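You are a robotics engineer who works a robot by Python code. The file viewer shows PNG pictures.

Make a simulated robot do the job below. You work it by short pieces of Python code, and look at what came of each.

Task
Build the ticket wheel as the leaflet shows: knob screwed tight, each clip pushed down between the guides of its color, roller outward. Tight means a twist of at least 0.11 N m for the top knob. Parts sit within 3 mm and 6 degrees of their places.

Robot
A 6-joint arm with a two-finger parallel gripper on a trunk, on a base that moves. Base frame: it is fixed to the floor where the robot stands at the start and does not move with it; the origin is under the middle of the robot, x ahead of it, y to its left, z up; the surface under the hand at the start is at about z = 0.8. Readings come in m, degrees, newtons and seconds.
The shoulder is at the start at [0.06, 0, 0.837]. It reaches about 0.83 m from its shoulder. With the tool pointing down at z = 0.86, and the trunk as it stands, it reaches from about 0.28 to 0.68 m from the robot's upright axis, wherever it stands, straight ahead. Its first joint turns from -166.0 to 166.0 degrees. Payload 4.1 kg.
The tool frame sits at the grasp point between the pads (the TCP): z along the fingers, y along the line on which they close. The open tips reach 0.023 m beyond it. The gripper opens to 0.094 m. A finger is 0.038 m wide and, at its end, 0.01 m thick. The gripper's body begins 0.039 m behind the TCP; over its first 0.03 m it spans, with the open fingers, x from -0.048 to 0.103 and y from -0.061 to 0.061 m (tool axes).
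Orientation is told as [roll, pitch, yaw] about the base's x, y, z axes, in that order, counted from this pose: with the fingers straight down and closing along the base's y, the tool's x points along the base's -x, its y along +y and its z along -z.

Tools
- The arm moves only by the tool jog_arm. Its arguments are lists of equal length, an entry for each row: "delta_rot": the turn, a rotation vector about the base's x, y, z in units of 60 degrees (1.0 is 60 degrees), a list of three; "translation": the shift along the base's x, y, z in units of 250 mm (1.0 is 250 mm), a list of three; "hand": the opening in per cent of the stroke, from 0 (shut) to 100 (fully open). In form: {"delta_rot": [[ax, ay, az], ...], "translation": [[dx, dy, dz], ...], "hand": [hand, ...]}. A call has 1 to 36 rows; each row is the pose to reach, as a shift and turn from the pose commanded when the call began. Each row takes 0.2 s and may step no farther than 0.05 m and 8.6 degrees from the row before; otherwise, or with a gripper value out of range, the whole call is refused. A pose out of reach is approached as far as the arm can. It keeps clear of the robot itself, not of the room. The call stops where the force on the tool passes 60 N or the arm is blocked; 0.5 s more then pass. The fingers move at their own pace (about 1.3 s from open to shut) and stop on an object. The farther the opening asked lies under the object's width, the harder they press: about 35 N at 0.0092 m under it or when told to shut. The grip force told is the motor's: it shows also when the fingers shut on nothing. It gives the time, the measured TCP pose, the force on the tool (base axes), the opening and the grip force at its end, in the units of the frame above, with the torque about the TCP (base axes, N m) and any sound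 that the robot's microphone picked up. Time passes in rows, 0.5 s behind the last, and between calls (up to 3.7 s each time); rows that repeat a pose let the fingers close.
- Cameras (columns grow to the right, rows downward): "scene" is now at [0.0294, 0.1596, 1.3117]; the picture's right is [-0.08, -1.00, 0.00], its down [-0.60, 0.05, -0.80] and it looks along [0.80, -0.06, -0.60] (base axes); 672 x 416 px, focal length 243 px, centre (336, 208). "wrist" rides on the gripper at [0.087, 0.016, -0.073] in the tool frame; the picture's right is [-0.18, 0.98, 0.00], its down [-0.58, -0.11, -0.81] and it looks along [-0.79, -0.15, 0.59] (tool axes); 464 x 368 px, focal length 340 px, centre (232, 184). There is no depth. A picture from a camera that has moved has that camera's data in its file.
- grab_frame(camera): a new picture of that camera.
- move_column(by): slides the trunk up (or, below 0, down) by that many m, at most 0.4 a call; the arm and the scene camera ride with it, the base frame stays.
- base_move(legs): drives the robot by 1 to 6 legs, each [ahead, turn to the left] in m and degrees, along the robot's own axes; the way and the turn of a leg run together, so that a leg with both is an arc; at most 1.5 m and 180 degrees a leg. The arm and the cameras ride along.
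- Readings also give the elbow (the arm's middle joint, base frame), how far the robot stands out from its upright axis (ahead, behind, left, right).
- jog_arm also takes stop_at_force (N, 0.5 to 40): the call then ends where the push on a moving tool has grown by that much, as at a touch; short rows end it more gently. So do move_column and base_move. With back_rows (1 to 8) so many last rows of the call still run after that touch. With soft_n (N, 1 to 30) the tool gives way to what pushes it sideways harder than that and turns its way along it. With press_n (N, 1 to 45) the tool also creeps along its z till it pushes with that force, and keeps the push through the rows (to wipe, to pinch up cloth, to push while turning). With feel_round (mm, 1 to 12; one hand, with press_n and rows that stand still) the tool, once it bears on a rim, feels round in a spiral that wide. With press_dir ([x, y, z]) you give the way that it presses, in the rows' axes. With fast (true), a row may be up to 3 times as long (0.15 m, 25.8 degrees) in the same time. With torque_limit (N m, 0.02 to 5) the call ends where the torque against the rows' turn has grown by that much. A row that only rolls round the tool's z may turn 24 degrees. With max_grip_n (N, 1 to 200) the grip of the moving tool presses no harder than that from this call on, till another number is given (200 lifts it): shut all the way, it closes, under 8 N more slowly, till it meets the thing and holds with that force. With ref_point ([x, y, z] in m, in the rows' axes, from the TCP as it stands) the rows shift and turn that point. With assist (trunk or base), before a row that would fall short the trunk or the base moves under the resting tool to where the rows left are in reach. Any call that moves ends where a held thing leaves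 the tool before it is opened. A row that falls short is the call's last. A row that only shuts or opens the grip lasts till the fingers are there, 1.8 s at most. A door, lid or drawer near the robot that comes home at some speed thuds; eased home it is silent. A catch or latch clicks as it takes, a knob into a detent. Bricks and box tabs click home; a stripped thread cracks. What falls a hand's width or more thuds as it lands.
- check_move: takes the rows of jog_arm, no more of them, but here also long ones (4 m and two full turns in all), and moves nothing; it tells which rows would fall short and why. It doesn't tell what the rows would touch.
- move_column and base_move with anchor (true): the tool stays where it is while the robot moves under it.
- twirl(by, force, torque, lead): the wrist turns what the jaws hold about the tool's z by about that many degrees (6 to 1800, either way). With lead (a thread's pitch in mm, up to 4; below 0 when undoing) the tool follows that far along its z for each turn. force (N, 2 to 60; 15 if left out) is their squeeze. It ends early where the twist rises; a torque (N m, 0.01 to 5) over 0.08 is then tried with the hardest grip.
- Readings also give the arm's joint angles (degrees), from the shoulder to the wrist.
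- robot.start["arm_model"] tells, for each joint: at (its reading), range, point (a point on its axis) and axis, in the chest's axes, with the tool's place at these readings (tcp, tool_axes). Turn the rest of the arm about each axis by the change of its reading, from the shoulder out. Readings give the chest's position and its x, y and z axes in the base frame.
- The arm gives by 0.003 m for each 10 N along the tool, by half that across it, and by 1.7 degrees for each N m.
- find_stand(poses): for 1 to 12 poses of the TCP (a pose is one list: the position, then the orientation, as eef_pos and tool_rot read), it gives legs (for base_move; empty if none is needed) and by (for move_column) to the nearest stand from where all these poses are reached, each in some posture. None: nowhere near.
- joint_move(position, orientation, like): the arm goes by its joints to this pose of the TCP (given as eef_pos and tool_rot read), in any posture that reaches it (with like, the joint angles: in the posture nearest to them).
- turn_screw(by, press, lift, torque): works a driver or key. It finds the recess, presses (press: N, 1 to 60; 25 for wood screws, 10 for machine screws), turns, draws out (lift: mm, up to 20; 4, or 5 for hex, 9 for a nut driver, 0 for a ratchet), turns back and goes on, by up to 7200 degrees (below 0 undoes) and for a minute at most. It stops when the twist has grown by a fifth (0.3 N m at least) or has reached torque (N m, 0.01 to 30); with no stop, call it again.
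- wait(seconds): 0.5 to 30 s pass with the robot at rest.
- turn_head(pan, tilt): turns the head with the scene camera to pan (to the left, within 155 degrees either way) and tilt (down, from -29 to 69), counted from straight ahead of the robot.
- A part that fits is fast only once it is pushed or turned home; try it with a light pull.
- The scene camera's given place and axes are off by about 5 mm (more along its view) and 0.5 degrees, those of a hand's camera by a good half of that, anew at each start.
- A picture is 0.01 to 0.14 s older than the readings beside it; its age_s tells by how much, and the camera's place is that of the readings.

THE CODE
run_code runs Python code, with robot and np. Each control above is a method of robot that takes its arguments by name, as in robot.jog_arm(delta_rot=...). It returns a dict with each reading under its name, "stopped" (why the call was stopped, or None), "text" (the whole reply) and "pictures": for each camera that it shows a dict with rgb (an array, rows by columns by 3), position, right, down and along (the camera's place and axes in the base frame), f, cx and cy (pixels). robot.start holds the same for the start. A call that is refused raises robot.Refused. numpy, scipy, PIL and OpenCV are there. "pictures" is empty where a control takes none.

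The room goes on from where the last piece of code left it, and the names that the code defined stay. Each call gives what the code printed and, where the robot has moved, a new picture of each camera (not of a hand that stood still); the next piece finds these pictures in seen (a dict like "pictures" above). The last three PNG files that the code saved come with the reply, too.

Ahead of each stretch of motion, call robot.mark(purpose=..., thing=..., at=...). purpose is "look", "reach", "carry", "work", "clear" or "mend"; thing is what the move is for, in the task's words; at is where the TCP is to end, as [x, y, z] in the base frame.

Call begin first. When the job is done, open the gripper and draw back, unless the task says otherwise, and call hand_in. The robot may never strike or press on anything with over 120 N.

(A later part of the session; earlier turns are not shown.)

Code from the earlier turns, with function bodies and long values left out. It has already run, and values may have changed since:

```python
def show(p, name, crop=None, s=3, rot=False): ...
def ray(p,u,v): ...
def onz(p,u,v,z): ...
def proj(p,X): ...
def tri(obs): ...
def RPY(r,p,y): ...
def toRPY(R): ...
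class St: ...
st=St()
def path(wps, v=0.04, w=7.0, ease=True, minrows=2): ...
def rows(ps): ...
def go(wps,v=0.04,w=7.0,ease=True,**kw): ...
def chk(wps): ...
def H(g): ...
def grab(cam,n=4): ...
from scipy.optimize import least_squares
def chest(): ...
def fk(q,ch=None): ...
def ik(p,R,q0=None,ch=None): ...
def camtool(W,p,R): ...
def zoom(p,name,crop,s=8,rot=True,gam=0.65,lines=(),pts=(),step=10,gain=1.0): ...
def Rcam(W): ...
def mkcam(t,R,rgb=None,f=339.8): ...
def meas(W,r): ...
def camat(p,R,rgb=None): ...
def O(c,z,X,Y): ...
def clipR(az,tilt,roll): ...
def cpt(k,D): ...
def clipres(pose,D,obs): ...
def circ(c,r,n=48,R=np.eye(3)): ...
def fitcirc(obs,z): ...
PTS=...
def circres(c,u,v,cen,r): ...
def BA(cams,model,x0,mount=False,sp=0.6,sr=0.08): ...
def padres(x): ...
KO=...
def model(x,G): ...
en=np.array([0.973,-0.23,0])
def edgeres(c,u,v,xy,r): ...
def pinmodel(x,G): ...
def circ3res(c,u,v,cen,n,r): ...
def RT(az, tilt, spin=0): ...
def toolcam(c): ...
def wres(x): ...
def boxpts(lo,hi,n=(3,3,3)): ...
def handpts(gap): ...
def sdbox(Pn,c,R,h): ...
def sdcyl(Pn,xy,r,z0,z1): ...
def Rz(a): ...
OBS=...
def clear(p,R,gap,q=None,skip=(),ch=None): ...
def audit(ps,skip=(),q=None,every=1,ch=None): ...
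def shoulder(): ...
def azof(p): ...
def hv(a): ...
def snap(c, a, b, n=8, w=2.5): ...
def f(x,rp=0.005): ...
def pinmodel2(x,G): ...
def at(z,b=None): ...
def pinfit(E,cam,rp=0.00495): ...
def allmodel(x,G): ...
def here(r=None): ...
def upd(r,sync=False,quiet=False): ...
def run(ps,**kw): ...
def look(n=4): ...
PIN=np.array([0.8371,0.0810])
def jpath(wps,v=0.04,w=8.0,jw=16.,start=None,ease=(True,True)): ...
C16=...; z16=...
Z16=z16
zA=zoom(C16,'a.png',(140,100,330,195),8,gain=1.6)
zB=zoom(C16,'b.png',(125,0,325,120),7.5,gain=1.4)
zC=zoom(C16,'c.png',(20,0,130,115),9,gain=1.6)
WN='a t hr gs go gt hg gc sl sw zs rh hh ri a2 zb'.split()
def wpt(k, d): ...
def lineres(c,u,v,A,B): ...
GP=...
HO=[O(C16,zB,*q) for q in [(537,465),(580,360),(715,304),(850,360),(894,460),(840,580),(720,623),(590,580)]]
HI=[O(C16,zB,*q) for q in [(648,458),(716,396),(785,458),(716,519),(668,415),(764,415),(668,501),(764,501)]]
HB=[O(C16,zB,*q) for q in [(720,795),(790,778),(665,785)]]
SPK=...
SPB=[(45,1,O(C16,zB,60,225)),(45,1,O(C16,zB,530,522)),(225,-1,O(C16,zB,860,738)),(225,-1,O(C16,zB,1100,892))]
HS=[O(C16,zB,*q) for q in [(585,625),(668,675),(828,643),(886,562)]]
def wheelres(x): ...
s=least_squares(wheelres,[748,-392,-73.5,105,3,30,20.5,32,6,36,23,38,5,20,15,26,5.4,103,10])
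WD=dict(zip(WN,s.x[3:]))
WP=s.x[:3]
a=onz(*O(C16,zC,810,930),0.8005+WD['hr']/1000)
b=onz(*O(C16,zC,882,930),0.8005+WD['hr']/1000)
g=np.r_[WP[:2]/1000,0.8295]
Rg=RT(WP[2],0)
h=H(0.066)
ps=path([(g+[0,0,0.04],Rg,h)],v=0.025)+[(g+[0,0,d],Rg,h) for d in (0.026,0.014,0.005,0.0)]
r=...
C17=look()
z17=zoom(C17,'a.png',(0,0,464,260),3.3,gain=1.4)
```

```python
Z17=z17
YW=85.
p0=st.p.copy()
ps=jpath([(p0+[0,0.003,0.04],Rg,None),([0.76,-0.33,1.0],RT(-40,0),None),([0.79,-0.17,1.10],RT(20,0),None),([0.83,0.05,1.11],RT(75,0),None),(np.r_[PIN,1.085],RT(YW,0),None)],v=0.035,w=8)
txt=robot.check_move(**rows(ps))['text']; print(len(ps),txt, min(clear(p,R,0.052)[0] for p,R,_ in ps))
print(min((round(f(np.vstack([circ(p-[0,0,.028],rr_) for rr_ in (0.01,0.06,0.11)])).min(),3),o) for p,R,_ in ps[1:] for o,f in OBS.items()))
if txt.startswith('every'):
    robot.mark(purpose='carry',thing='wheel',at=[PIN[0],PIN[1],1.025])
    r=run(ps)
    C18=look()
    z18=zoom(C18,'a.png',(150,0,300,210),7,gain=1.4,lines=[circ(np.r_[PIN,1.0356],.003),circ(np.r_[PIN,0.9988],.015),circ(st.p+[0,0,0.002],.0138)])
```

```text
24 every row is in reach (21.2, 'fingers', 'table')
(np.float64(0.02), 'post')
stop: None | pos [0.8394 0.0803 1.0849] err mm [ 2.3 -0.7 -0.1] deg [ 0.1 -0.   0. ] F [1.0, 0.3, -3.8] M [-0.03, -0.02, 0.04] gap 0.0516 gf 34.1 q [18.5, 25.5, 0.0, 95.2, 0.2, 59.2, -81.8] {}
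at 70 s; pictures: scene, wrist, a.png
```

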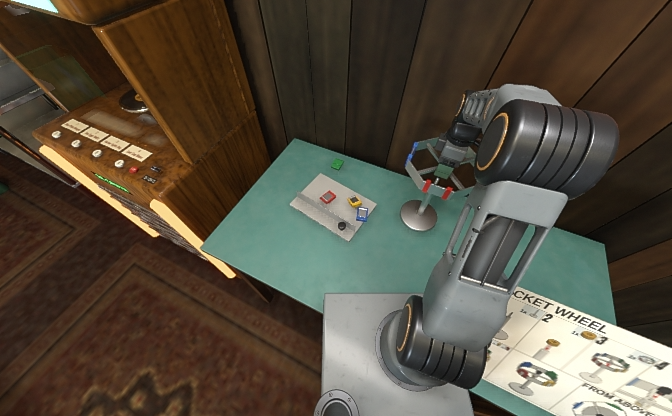

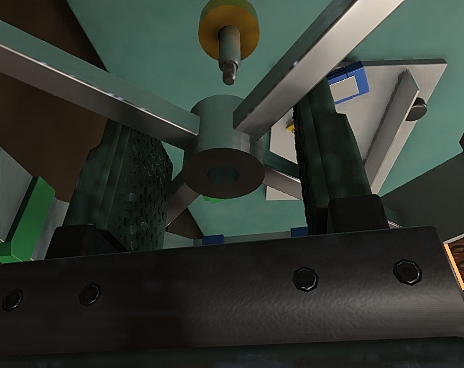

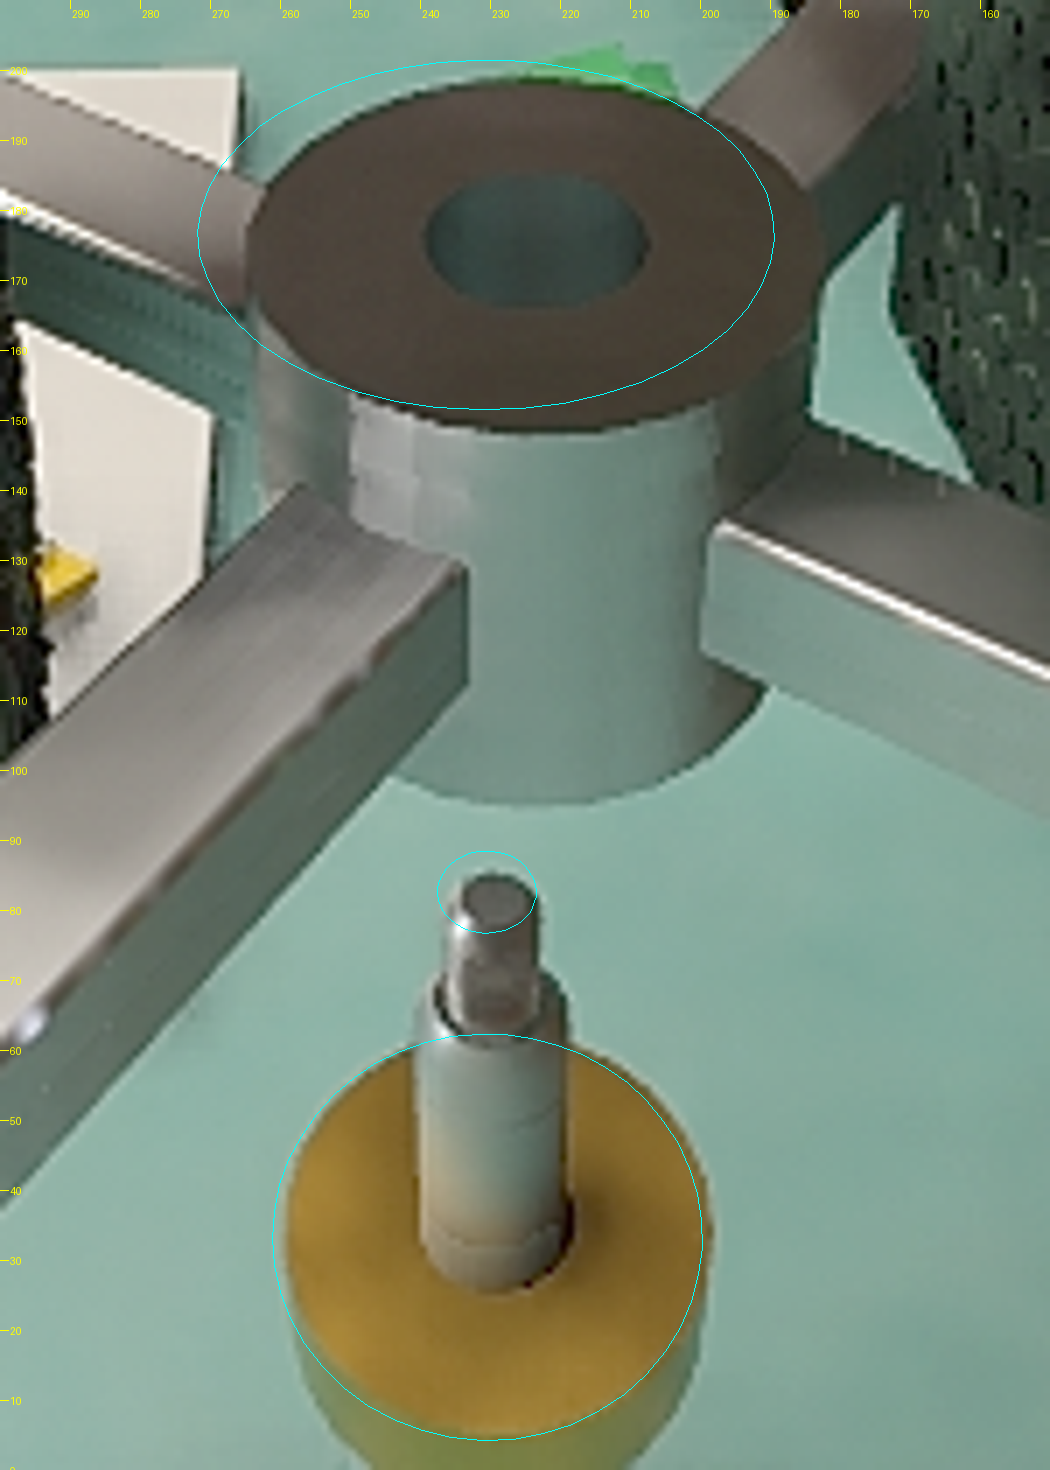

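```python
Z18=z18
def snapcirc(c,cen,r,angs,w=2.5,R=np.eye(3)):
    out=[]
    for a in angs:
        A,B=[proj(c,cen+r*(R@hv(a+d))) for d in (-1,1)]; m=proj(c,cen+r*(R@hv(a))); t=(B-A)/np.linalg.norm(B-A)
        out.append(snap(c,m,m+t*0.01,1,w)[0])
    return out
HO=[O(C18,Z18,*q) for q in [(245,255),(310,150),(430,90),(535,77),(680,104),(800,185),(827,250),(780,352),(660,416),(535,435),(400,413),(290,350)]]
HB=[O(C18,Z18,*q) for q in [(400,779),(470,799),(535,805),(610,798),(700,762),(755,710)]]
s=least_squares(lambda x:[circres(*q,x[:3]/1000,x[4]/1000) for q in HO]+[circres(*q,np.r_[x[:2],x[3]]/1000,x[4]/1000) for q in HB]+[10*(C18['R'].T@(x[:3]-1000*C18['p']))[0]],[839,80,1087,1059,13.8]); print('hub',s.x,s.fun.std(),C18['R'].T@(s.x[:3]-1000*C18['p'])); HUBT=C18['R'].T@(s.x[:3]/1000-C18['p']); HUBL=(s.x[2]-s.x[3])/1000
wo=snapcirc(C18,np.r_[PIN+[0.0007,0],0.9988],.015,[-20,-10,0,20,40,130,150,170,180,200])
print('washer',fitcirc(wo,0.9988))
E18=snap(C18,Z18(415,1070),Z18(420,1190),5,2)+snap(C18,Z18(570,1070),Z18(567,1170),5,2)
s=least_squares(lambda x:[edgeres(c,u,v,np.array([x[0]/1000,0.0808]),x[1]/1000) for c,u,v in E18],[837,5]); print('pin x',s.x, 'tip',onz(*O(C18,Z18,494,901),1.0356))
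```

```text
hub [ 839.3937   80.3084 1085.7321 1060.8141   13.9394] 0.3148665661664054 [ 0.      0.0001 -0.8636]
washer (array([0.8379, 0.0811, 0.015 ]), np.float64(0.0001346452987443219))
pin x [837.4006   4.9719] tip [0.8373 0.0802 1.0356]
at 70 s; pictures: none, as the robot has not moved
```

```python
PIN=np.array([0.8374,0.0807])
st.p=st.p+[0.0015,-0.0003,-0.0003]
base=np.r_[PIN,0]
r=run([(at(z),st.R,0) for z in (1.076,1.068,1.062,1.057,1.054)])
C19=look()
def washerxy(c):
    cen=np.r_[PIN,0.9988]
    for it in range(2):
        x,e=fitcirc(snapcirc(c,cen,.015,[-90,-70,-50,-30,-10,0,15,165,180,190,210,230,250]),0.9988); cen[:2]=x[:2]
    return x,e
print('washer',washerxy(C19),'hand',C19['p'])
z19=zoom(C19,'a.png',(150,0,300,210),6,gain=1.4,lines=[circ(np.r_[PIN,0.9988],.005),circ(np.r_[PIN,0.9988],.015)])
```

```text
stop: None | pos [0.8375 0.0813 1.0524] err mm [ 0.1  0.6 -1.6] deg [ 0.1 -0.   0. ] F [0.1, 0.1, -3.3] M [-0.01, -0.03, 0.0] gap 0.0516 gf 34.5 q [18.5, 27.8, 0.0, 97.5, 0.2, 54.6, -81.8] {}
washer (array([0.838 , 0.0812, 0.0149]), np.float64(0.0009730495895891311)) hand [0.8375 0.0813 1.0524]
at 71 s; pictures: scene, wrist, a.png
```

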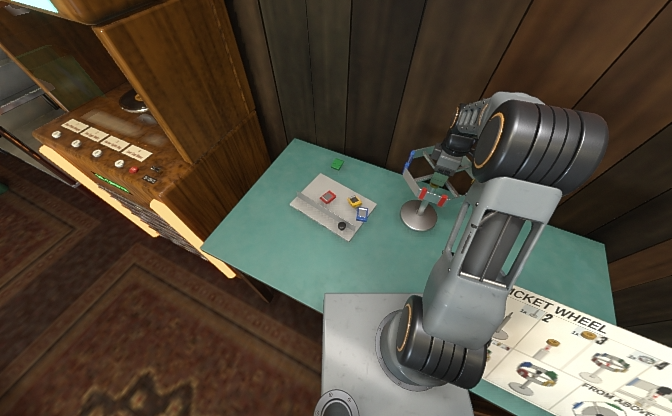

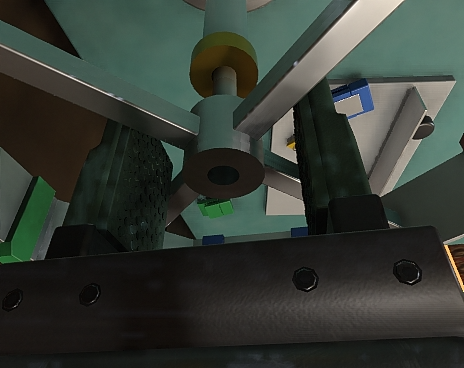

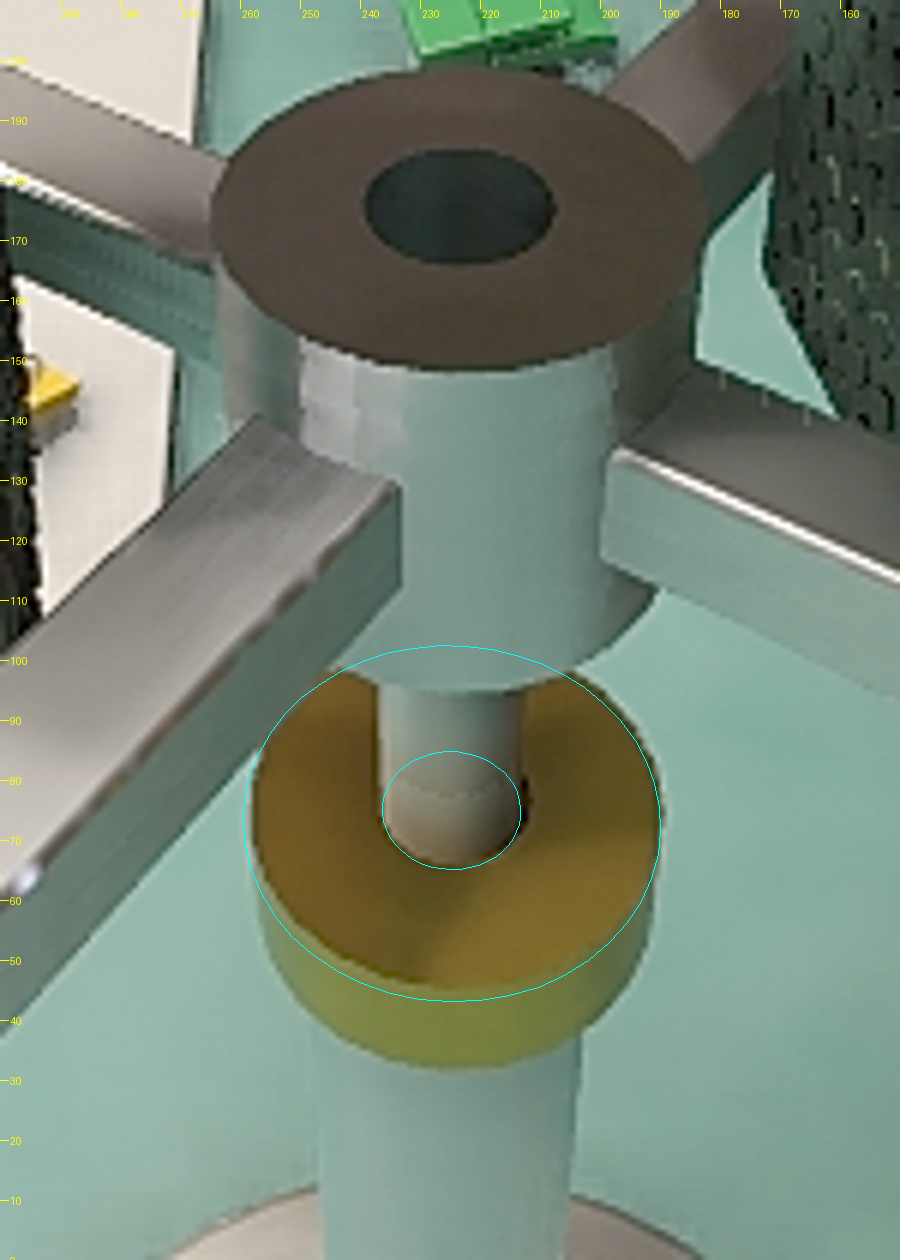

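```python
base=np.array([0.8373,0.0806,0])
r=run([(at(z),st.R,0) for z in (1.052,1.050,1.048,1.046,1.042,1.037,1.032,1.028,1.026,1.0245,1.023,1.0215,1.020)],stop_at_force=4)
C20=look()
z20=zoom(C20,'a.png',(150,0,300,210),5,gain=1.4)
```

```text
stop: stopped in row 12: the force on the tool changed by as much as was asked; the commanded pose now lies on the row's line, as far along as the tool got | pos [0.8363 0.0808 1.0259] err mm [-1.   0.2  0. ] deg [ 0.1 -0.   0. ] F [2.2, 0.4, -4.6] M [-0.01, 0.02, -0.02] gap 0.0516 gf 34.4 q [18.5, 30.3, 0.0, 99.0, 0.2, 50.6, -81.8] {}
at 74 s; pictures: scene, wrist, a.png
```

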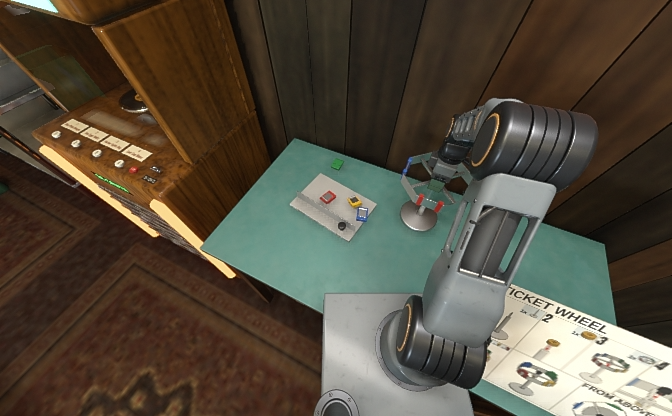

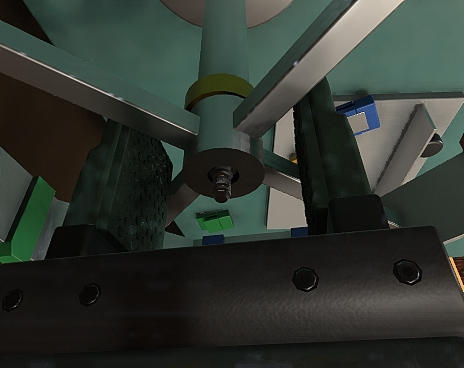

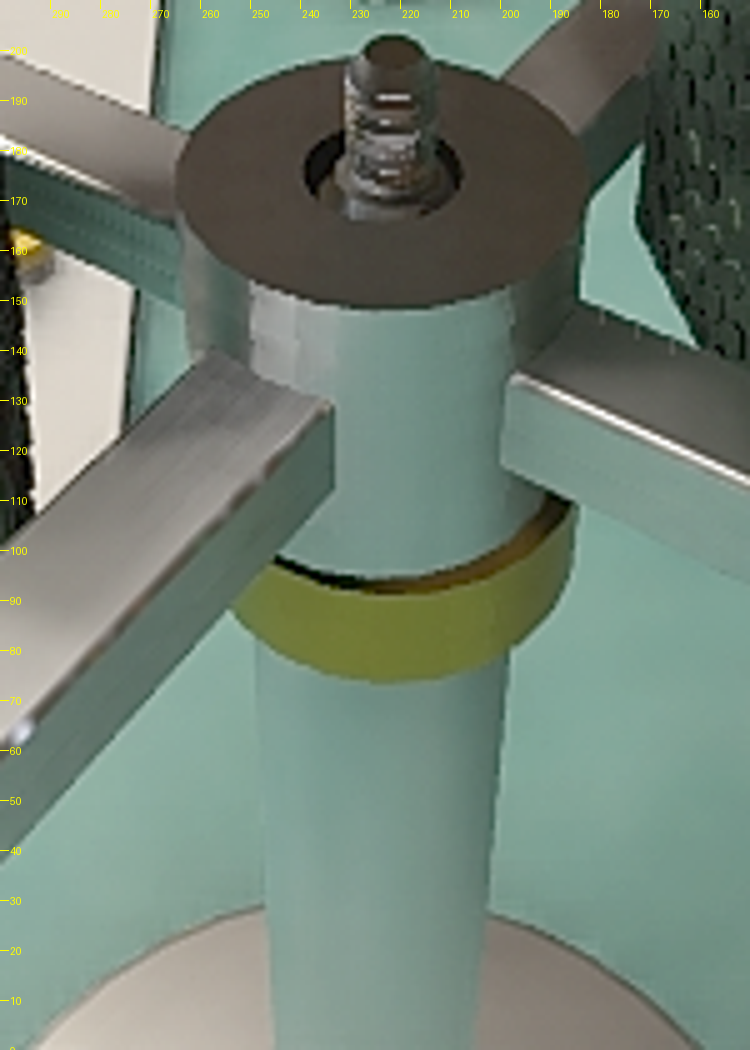

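```python
Z20=z20
robot.mark(purpose='clear',thing='wheel',at=(st.p+[0,0,0.06]).tolist())
h=H(0.064)
r=run([(st.p,st.R,h)])
C21=look()
z21=zoom(C21,'a.png',(160,60,290,215),8,gain=1.4)
zk=zoom(C18,'b.png',(280,50,464,205),7,gain=1.4,rot=True)
zk2=zoom(C21,'c.png',(180,80,464,250),5,gain=1.4,rot=True)
```

```text
stop: None | pos [0.8352 0.0808 1.0259] err mm [-2.1  0.2  0. ] deg [ 0.1 -0.1  0. ] F [0.2, 0.0, -0.1] M [0.02, -0.01, -0.02] gap 0.0637 gf 0.1 q [18.5, 30.2, 0.0, 99.0, 0.2, 50.6, -81.8] {'mean force': [1.32, 0.22, -2.29]}
at 75 s; pictures: scene, wrist, a.png, b.png, c.png
```

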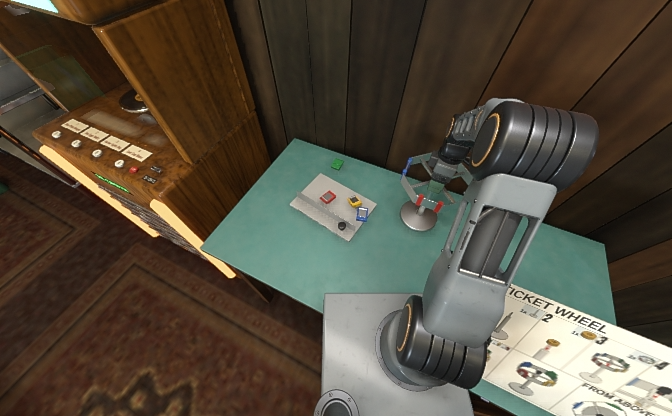

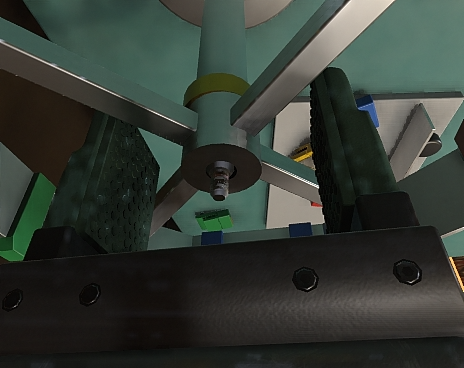

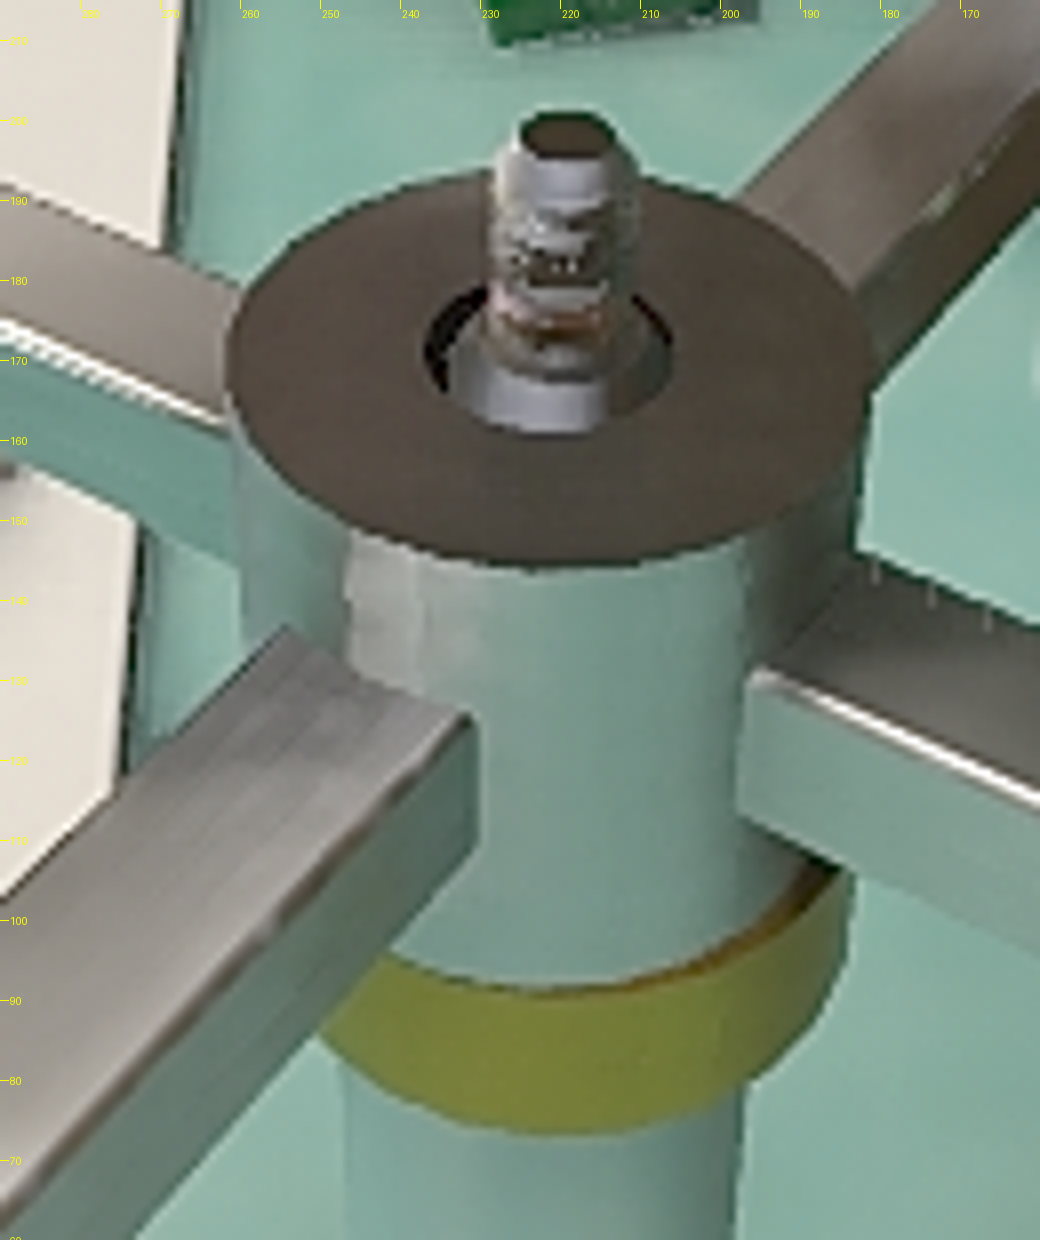

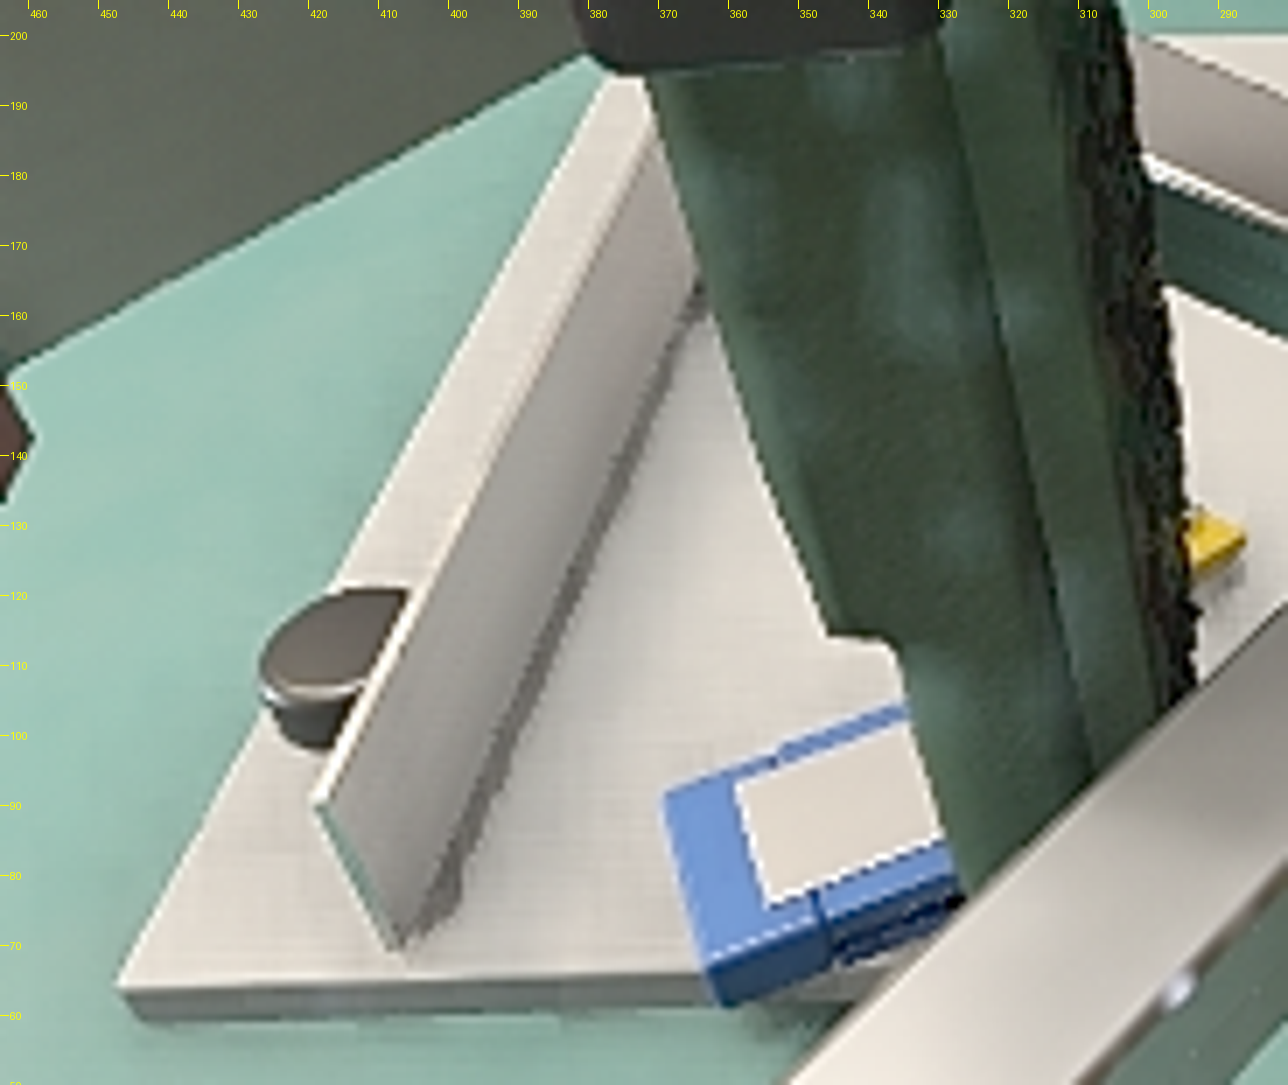

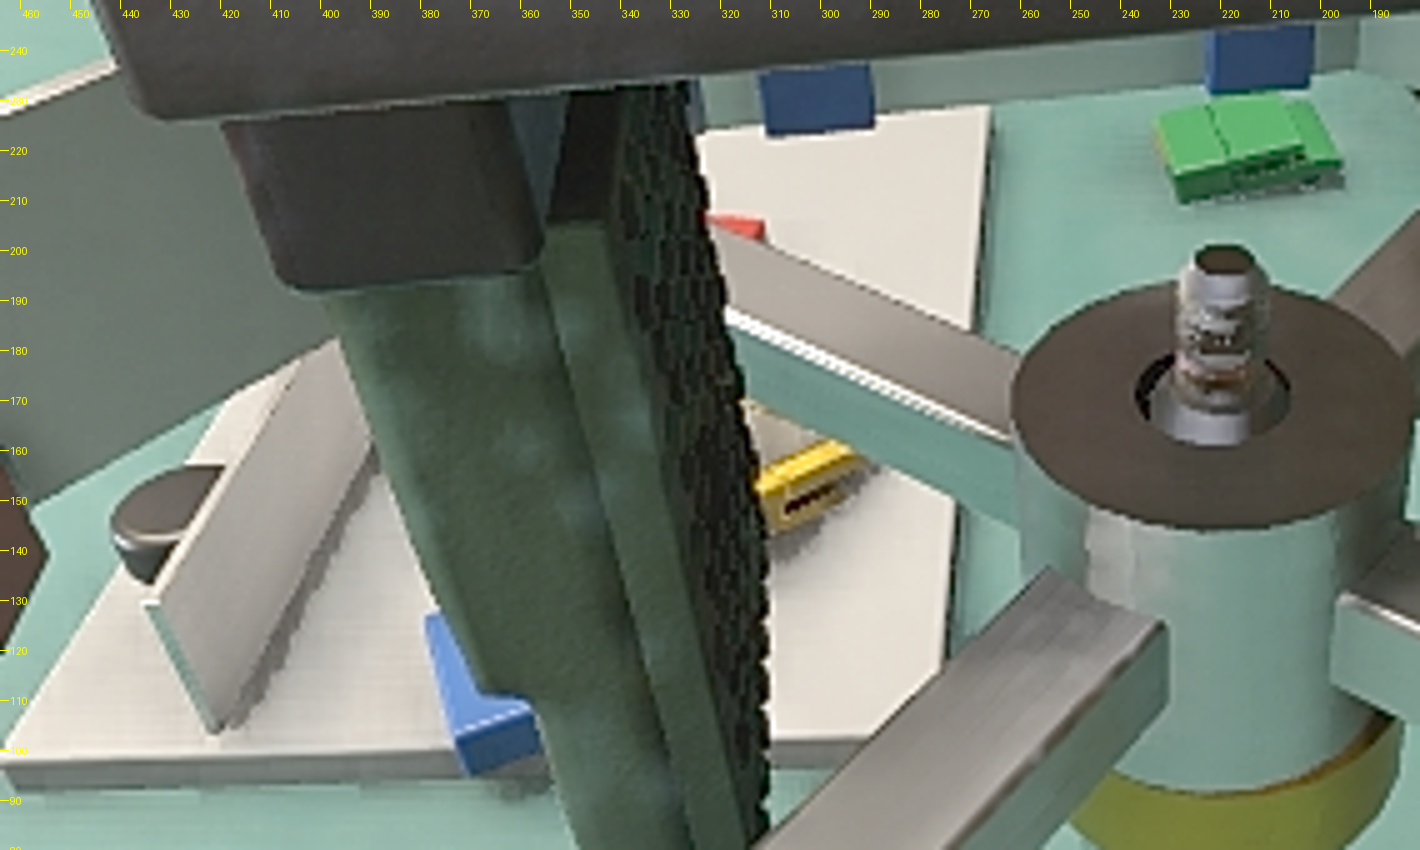

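```python
Z21=z21; ZK18=zk; ZK21=zk2
OBS['wheel']=lambda Q:sdcyl(Q,PIN,.111,.995,1.036)
print('tip',onz(*O(C21,Z21,568,134),1.0356), 'strip top',tri([O(C18,ZK18,318,797),PTS['sn'][0],PTS['sn'][1]]))
p0=st.p.copy(); vp=np.array([0.655,0.335,0.925])
ps=jpath([(p0+[0,0,0.045],st.R,None),([0.79,0.15,1.105],RT(60,0),None),([0.68,0.30,1.07],RT(15,0),None),(vp,RT(-6,0),None)],v=0.04,w=8)
txt=robot.check_move(**rows(ps))['text']; print(len(ps),txt,[clear(p,R,0.064)[0] for p,R,_ in ps])
if txt.startswith('every'):
    robot.mark(purpose='reach',thing='knob',at=[0.669,0.3315,0.845])
    r=run(ps)
    C22=look()
    z22=zoom(C22,'a.png',(130,0,350,240),6,gain=1.4)
```

```text
tip [0.8367 0.0809 1.0356] strip top (array([0.6785, 0.2826, 0.8517]), [array([ 0. , -0.3]), array([ 1.8, -0.4]), array([-2.2,  1.6])])
16 every row is in reach [(-15.5, 'fingers', 'wheel'), (17.3, 'fingers', 'wheel'), (34.0, 'fingers', 'post'), (41.1, 'fingers', 'post'), (45.9, 'fingers', 'wheel'), (44.9, 'fingers', 'wheel'), (41.8, 'fingers', 'wheel'), (45.4, 'fingers', 'wheel'), (67.6, 'fingers', 'wheel'), (93.0, 'fingers', 'wheel'), (111.7, 'body', 'wheel'), (109.5, 'body', 'wheel'), (111.9, 'body', 'wheel'), (89.1, 'fingers', 'strip'), (62.4, 'fingers', 'strip'), (51.1, 'fingers', 'strip')]
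stop: None | pos [0.6525 0.3352 0.9234] err mm [-2.5  0.2 -1.6] deg [-0.2  0.  -0.1] F [0.4, -1.1, 0.1] M [0.03, 0.0, 0.02] gap 0.0637 gf 0.0 q [-22.7, 34.1, 0.0, 116.0, -0.4, 30.1, 50.9] {}
at 79 s; pictures: scene, wrist, a.png
```

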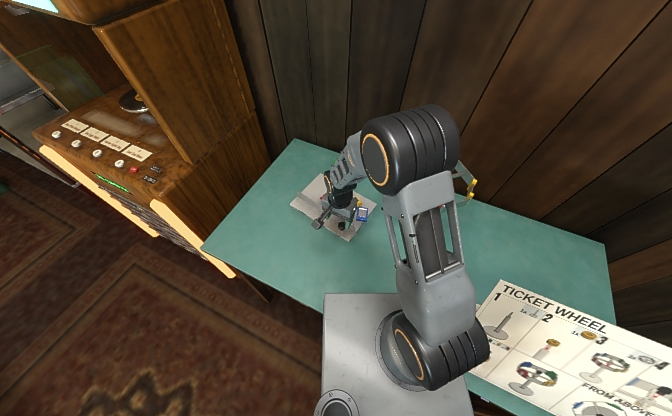

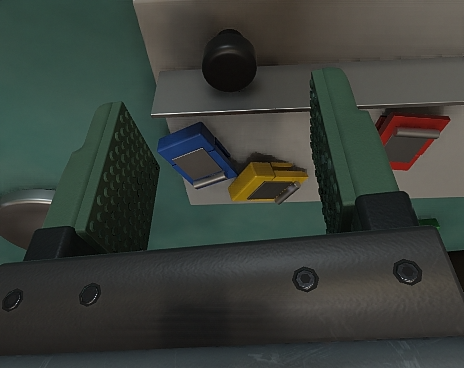

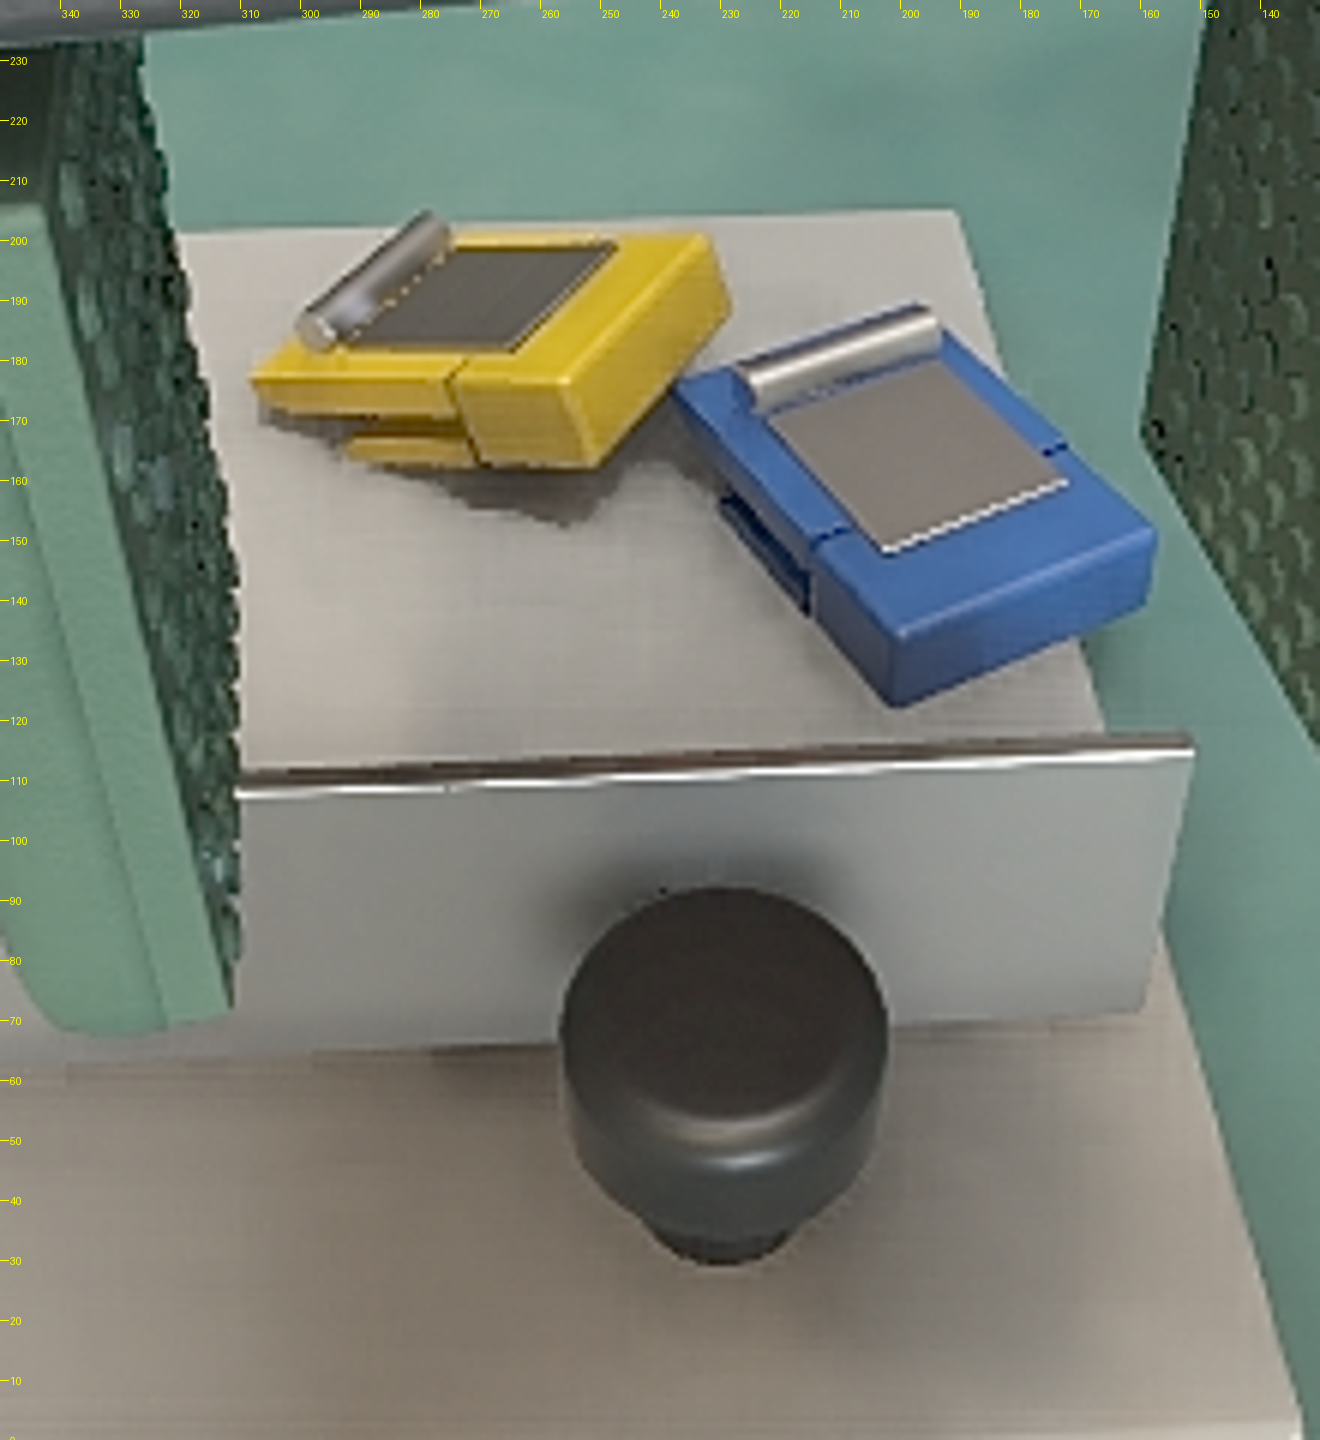

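```python
Z22=z22
KO2=KO+[O(C22,Z22,*q) for q in [(572,975),(615,922),(670,893),(725,884),(785,896),(840,932),(878,985)]]+[O(C18,ZK18,*q) for q in [(275,630),(320,598),(380,587)]]
KS=[O(C22,Z22,*q) for q in [(559,1050),(565,1120),(889,1050),(880,1120)]]
KB=[O(C22,Z22,*q) for q in [(590,1180),(640,1220),(720,1240),(800,1223),(850,1185)]]
KN=[O(C22,Z22,*q) for q in [(660,1243),(720,1266),(780,1245)]]
def kres(x):
    y=x/1000
    return np.r_[[circres(*q,y[:3],y[3]) for q in KO2],[edgeres(*q,y[:2],y[4]) for q in KS],[circres(*q,np.r_[y[:2],y[5]],y[4]) for q in KB],[circres(*q,np.r_[y[:2],.812],y[6]) for q in KN],(x[4]-x[3]-0.8)*1]
s=least_squares(kres,[673,330,838,14,15,824,9]); print(s.x,s.fun.round(1)); XK=s.x
sn=onz(*O(C22,Z22,1194,754),0.851); sn2=onz(*O(C22,Z22,240,796),0.851); ft=onz(*O(C22,Z22,1140,1013),0.812); print(sn,sn2,ft,np.degrees(np.arctan2(*(sn2-sn)[[1,0]]))-90)
print('knob to strip',(sn[:2]-XK[:2]/1000)@en[:2],(ft[:2]-XK[:2]/1000)@en[:2])
zr=zoom(C22,'a.png',(365,100,460,180),13,gain=1.4)
```

```text
[673.1309 330.5777 837.635   14.181   14.972  824.5135  10.0464] [ 0.2  1.6  1.   0.2 -0.7 -0.8 -0.2 -1.5  0.2  1.4  2.1  2.4 -0.3 -1.5
 -1.8 -1.6 -1.5 -1.3  0.2  1.3  1.1 -0.2 -0.2 -0.3  0.4 -0.1  0.2 -0.
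 -0.1  0.   0.1 -0.2  0.5 -0.2 -0. ]
[0.6772 0.2835 0.851 ] [0.6978 0.3689 0.851 ] [0.6768 0.2837 0.812 ] -13.590067420178926
knob to strip 0.014771808475112584 0.014384898753544682
at 79 s; pictures: a.png
```

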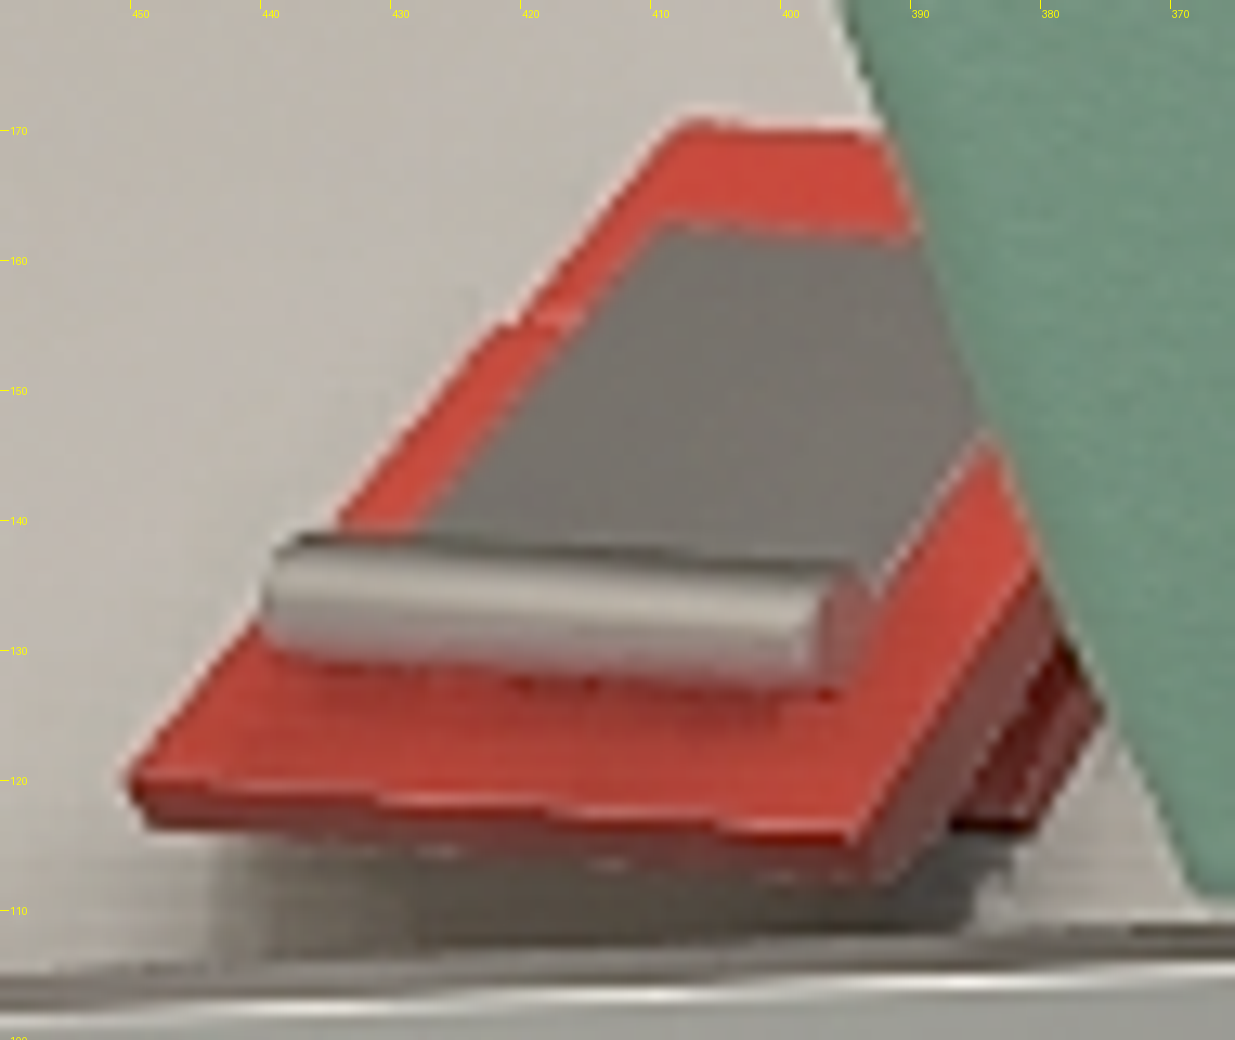

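```python
ZR22=zr
Rg=RT(-13.4,0); g=np.r_[XK[:2]/1000,0.8445]-0.007*en; h=H(0.046)
ps=path([(g+[0,0,0.04],Rg,h)],v=0.018)
r=run(ps)
e=here()[0]-st.p; print('toward strip',e@en)
r=run([(g+[0,0,d],Rg,h) for d in (0.035,0.03,0.025,0.02,0.015,0.01,0.005,0.0)],stop_at_force=4)
if not r['stopped']: r=run([(st.p,st.R,0)])
C23=look()
z23=zoom(C23,'a.png',(130,40,330,240),6,gain=1.6)
```

```text
stop: None | pos [0.6636 0.3324 0.883 ] err mm [-2.8  0.2 -1.5] deg [ 0.1 -0.   0.2] F [0.3, 0.1, 0.3] M [-0.01, 0.02, 0.03] gap 0.0462 gf 0.0 q [-21.2, 41.0, 0.0, 113.5, 0.1, 25.4, 56.2] {}
toward strip -0.00272216332665221
stop: None | pos [0.666  0.3324 0.8442] err mm [-0.3  0.2 -0.3] deg [ 0.1 -0.   0.3] F [-0.2, -0.4, -0.1] M [-0.02, 0.02, 0.0] gap 0.0462 gf 0.0 q [-21.0, 47.3, 0.0, 111.1, 0.1, 21.5, 55.9] {}
stop: None | pos [0.6654 0.3318 0.8439] err mm [-0.9 -0.4 -0.6] deg [ 0.1 -0.1 -0.2] F [-0.1, 0.2, 0.0] M [-0.01, 0.01, 0.02] gap 0.0281 gf 35.2 q [-21.0, 47.3, 0.0, 111.3, 0.0, 21.3, 56.4] {'mean force': [0.02, -0.21, -0.03]}
at 83 s; pictures: scene, wrist, a.png
```

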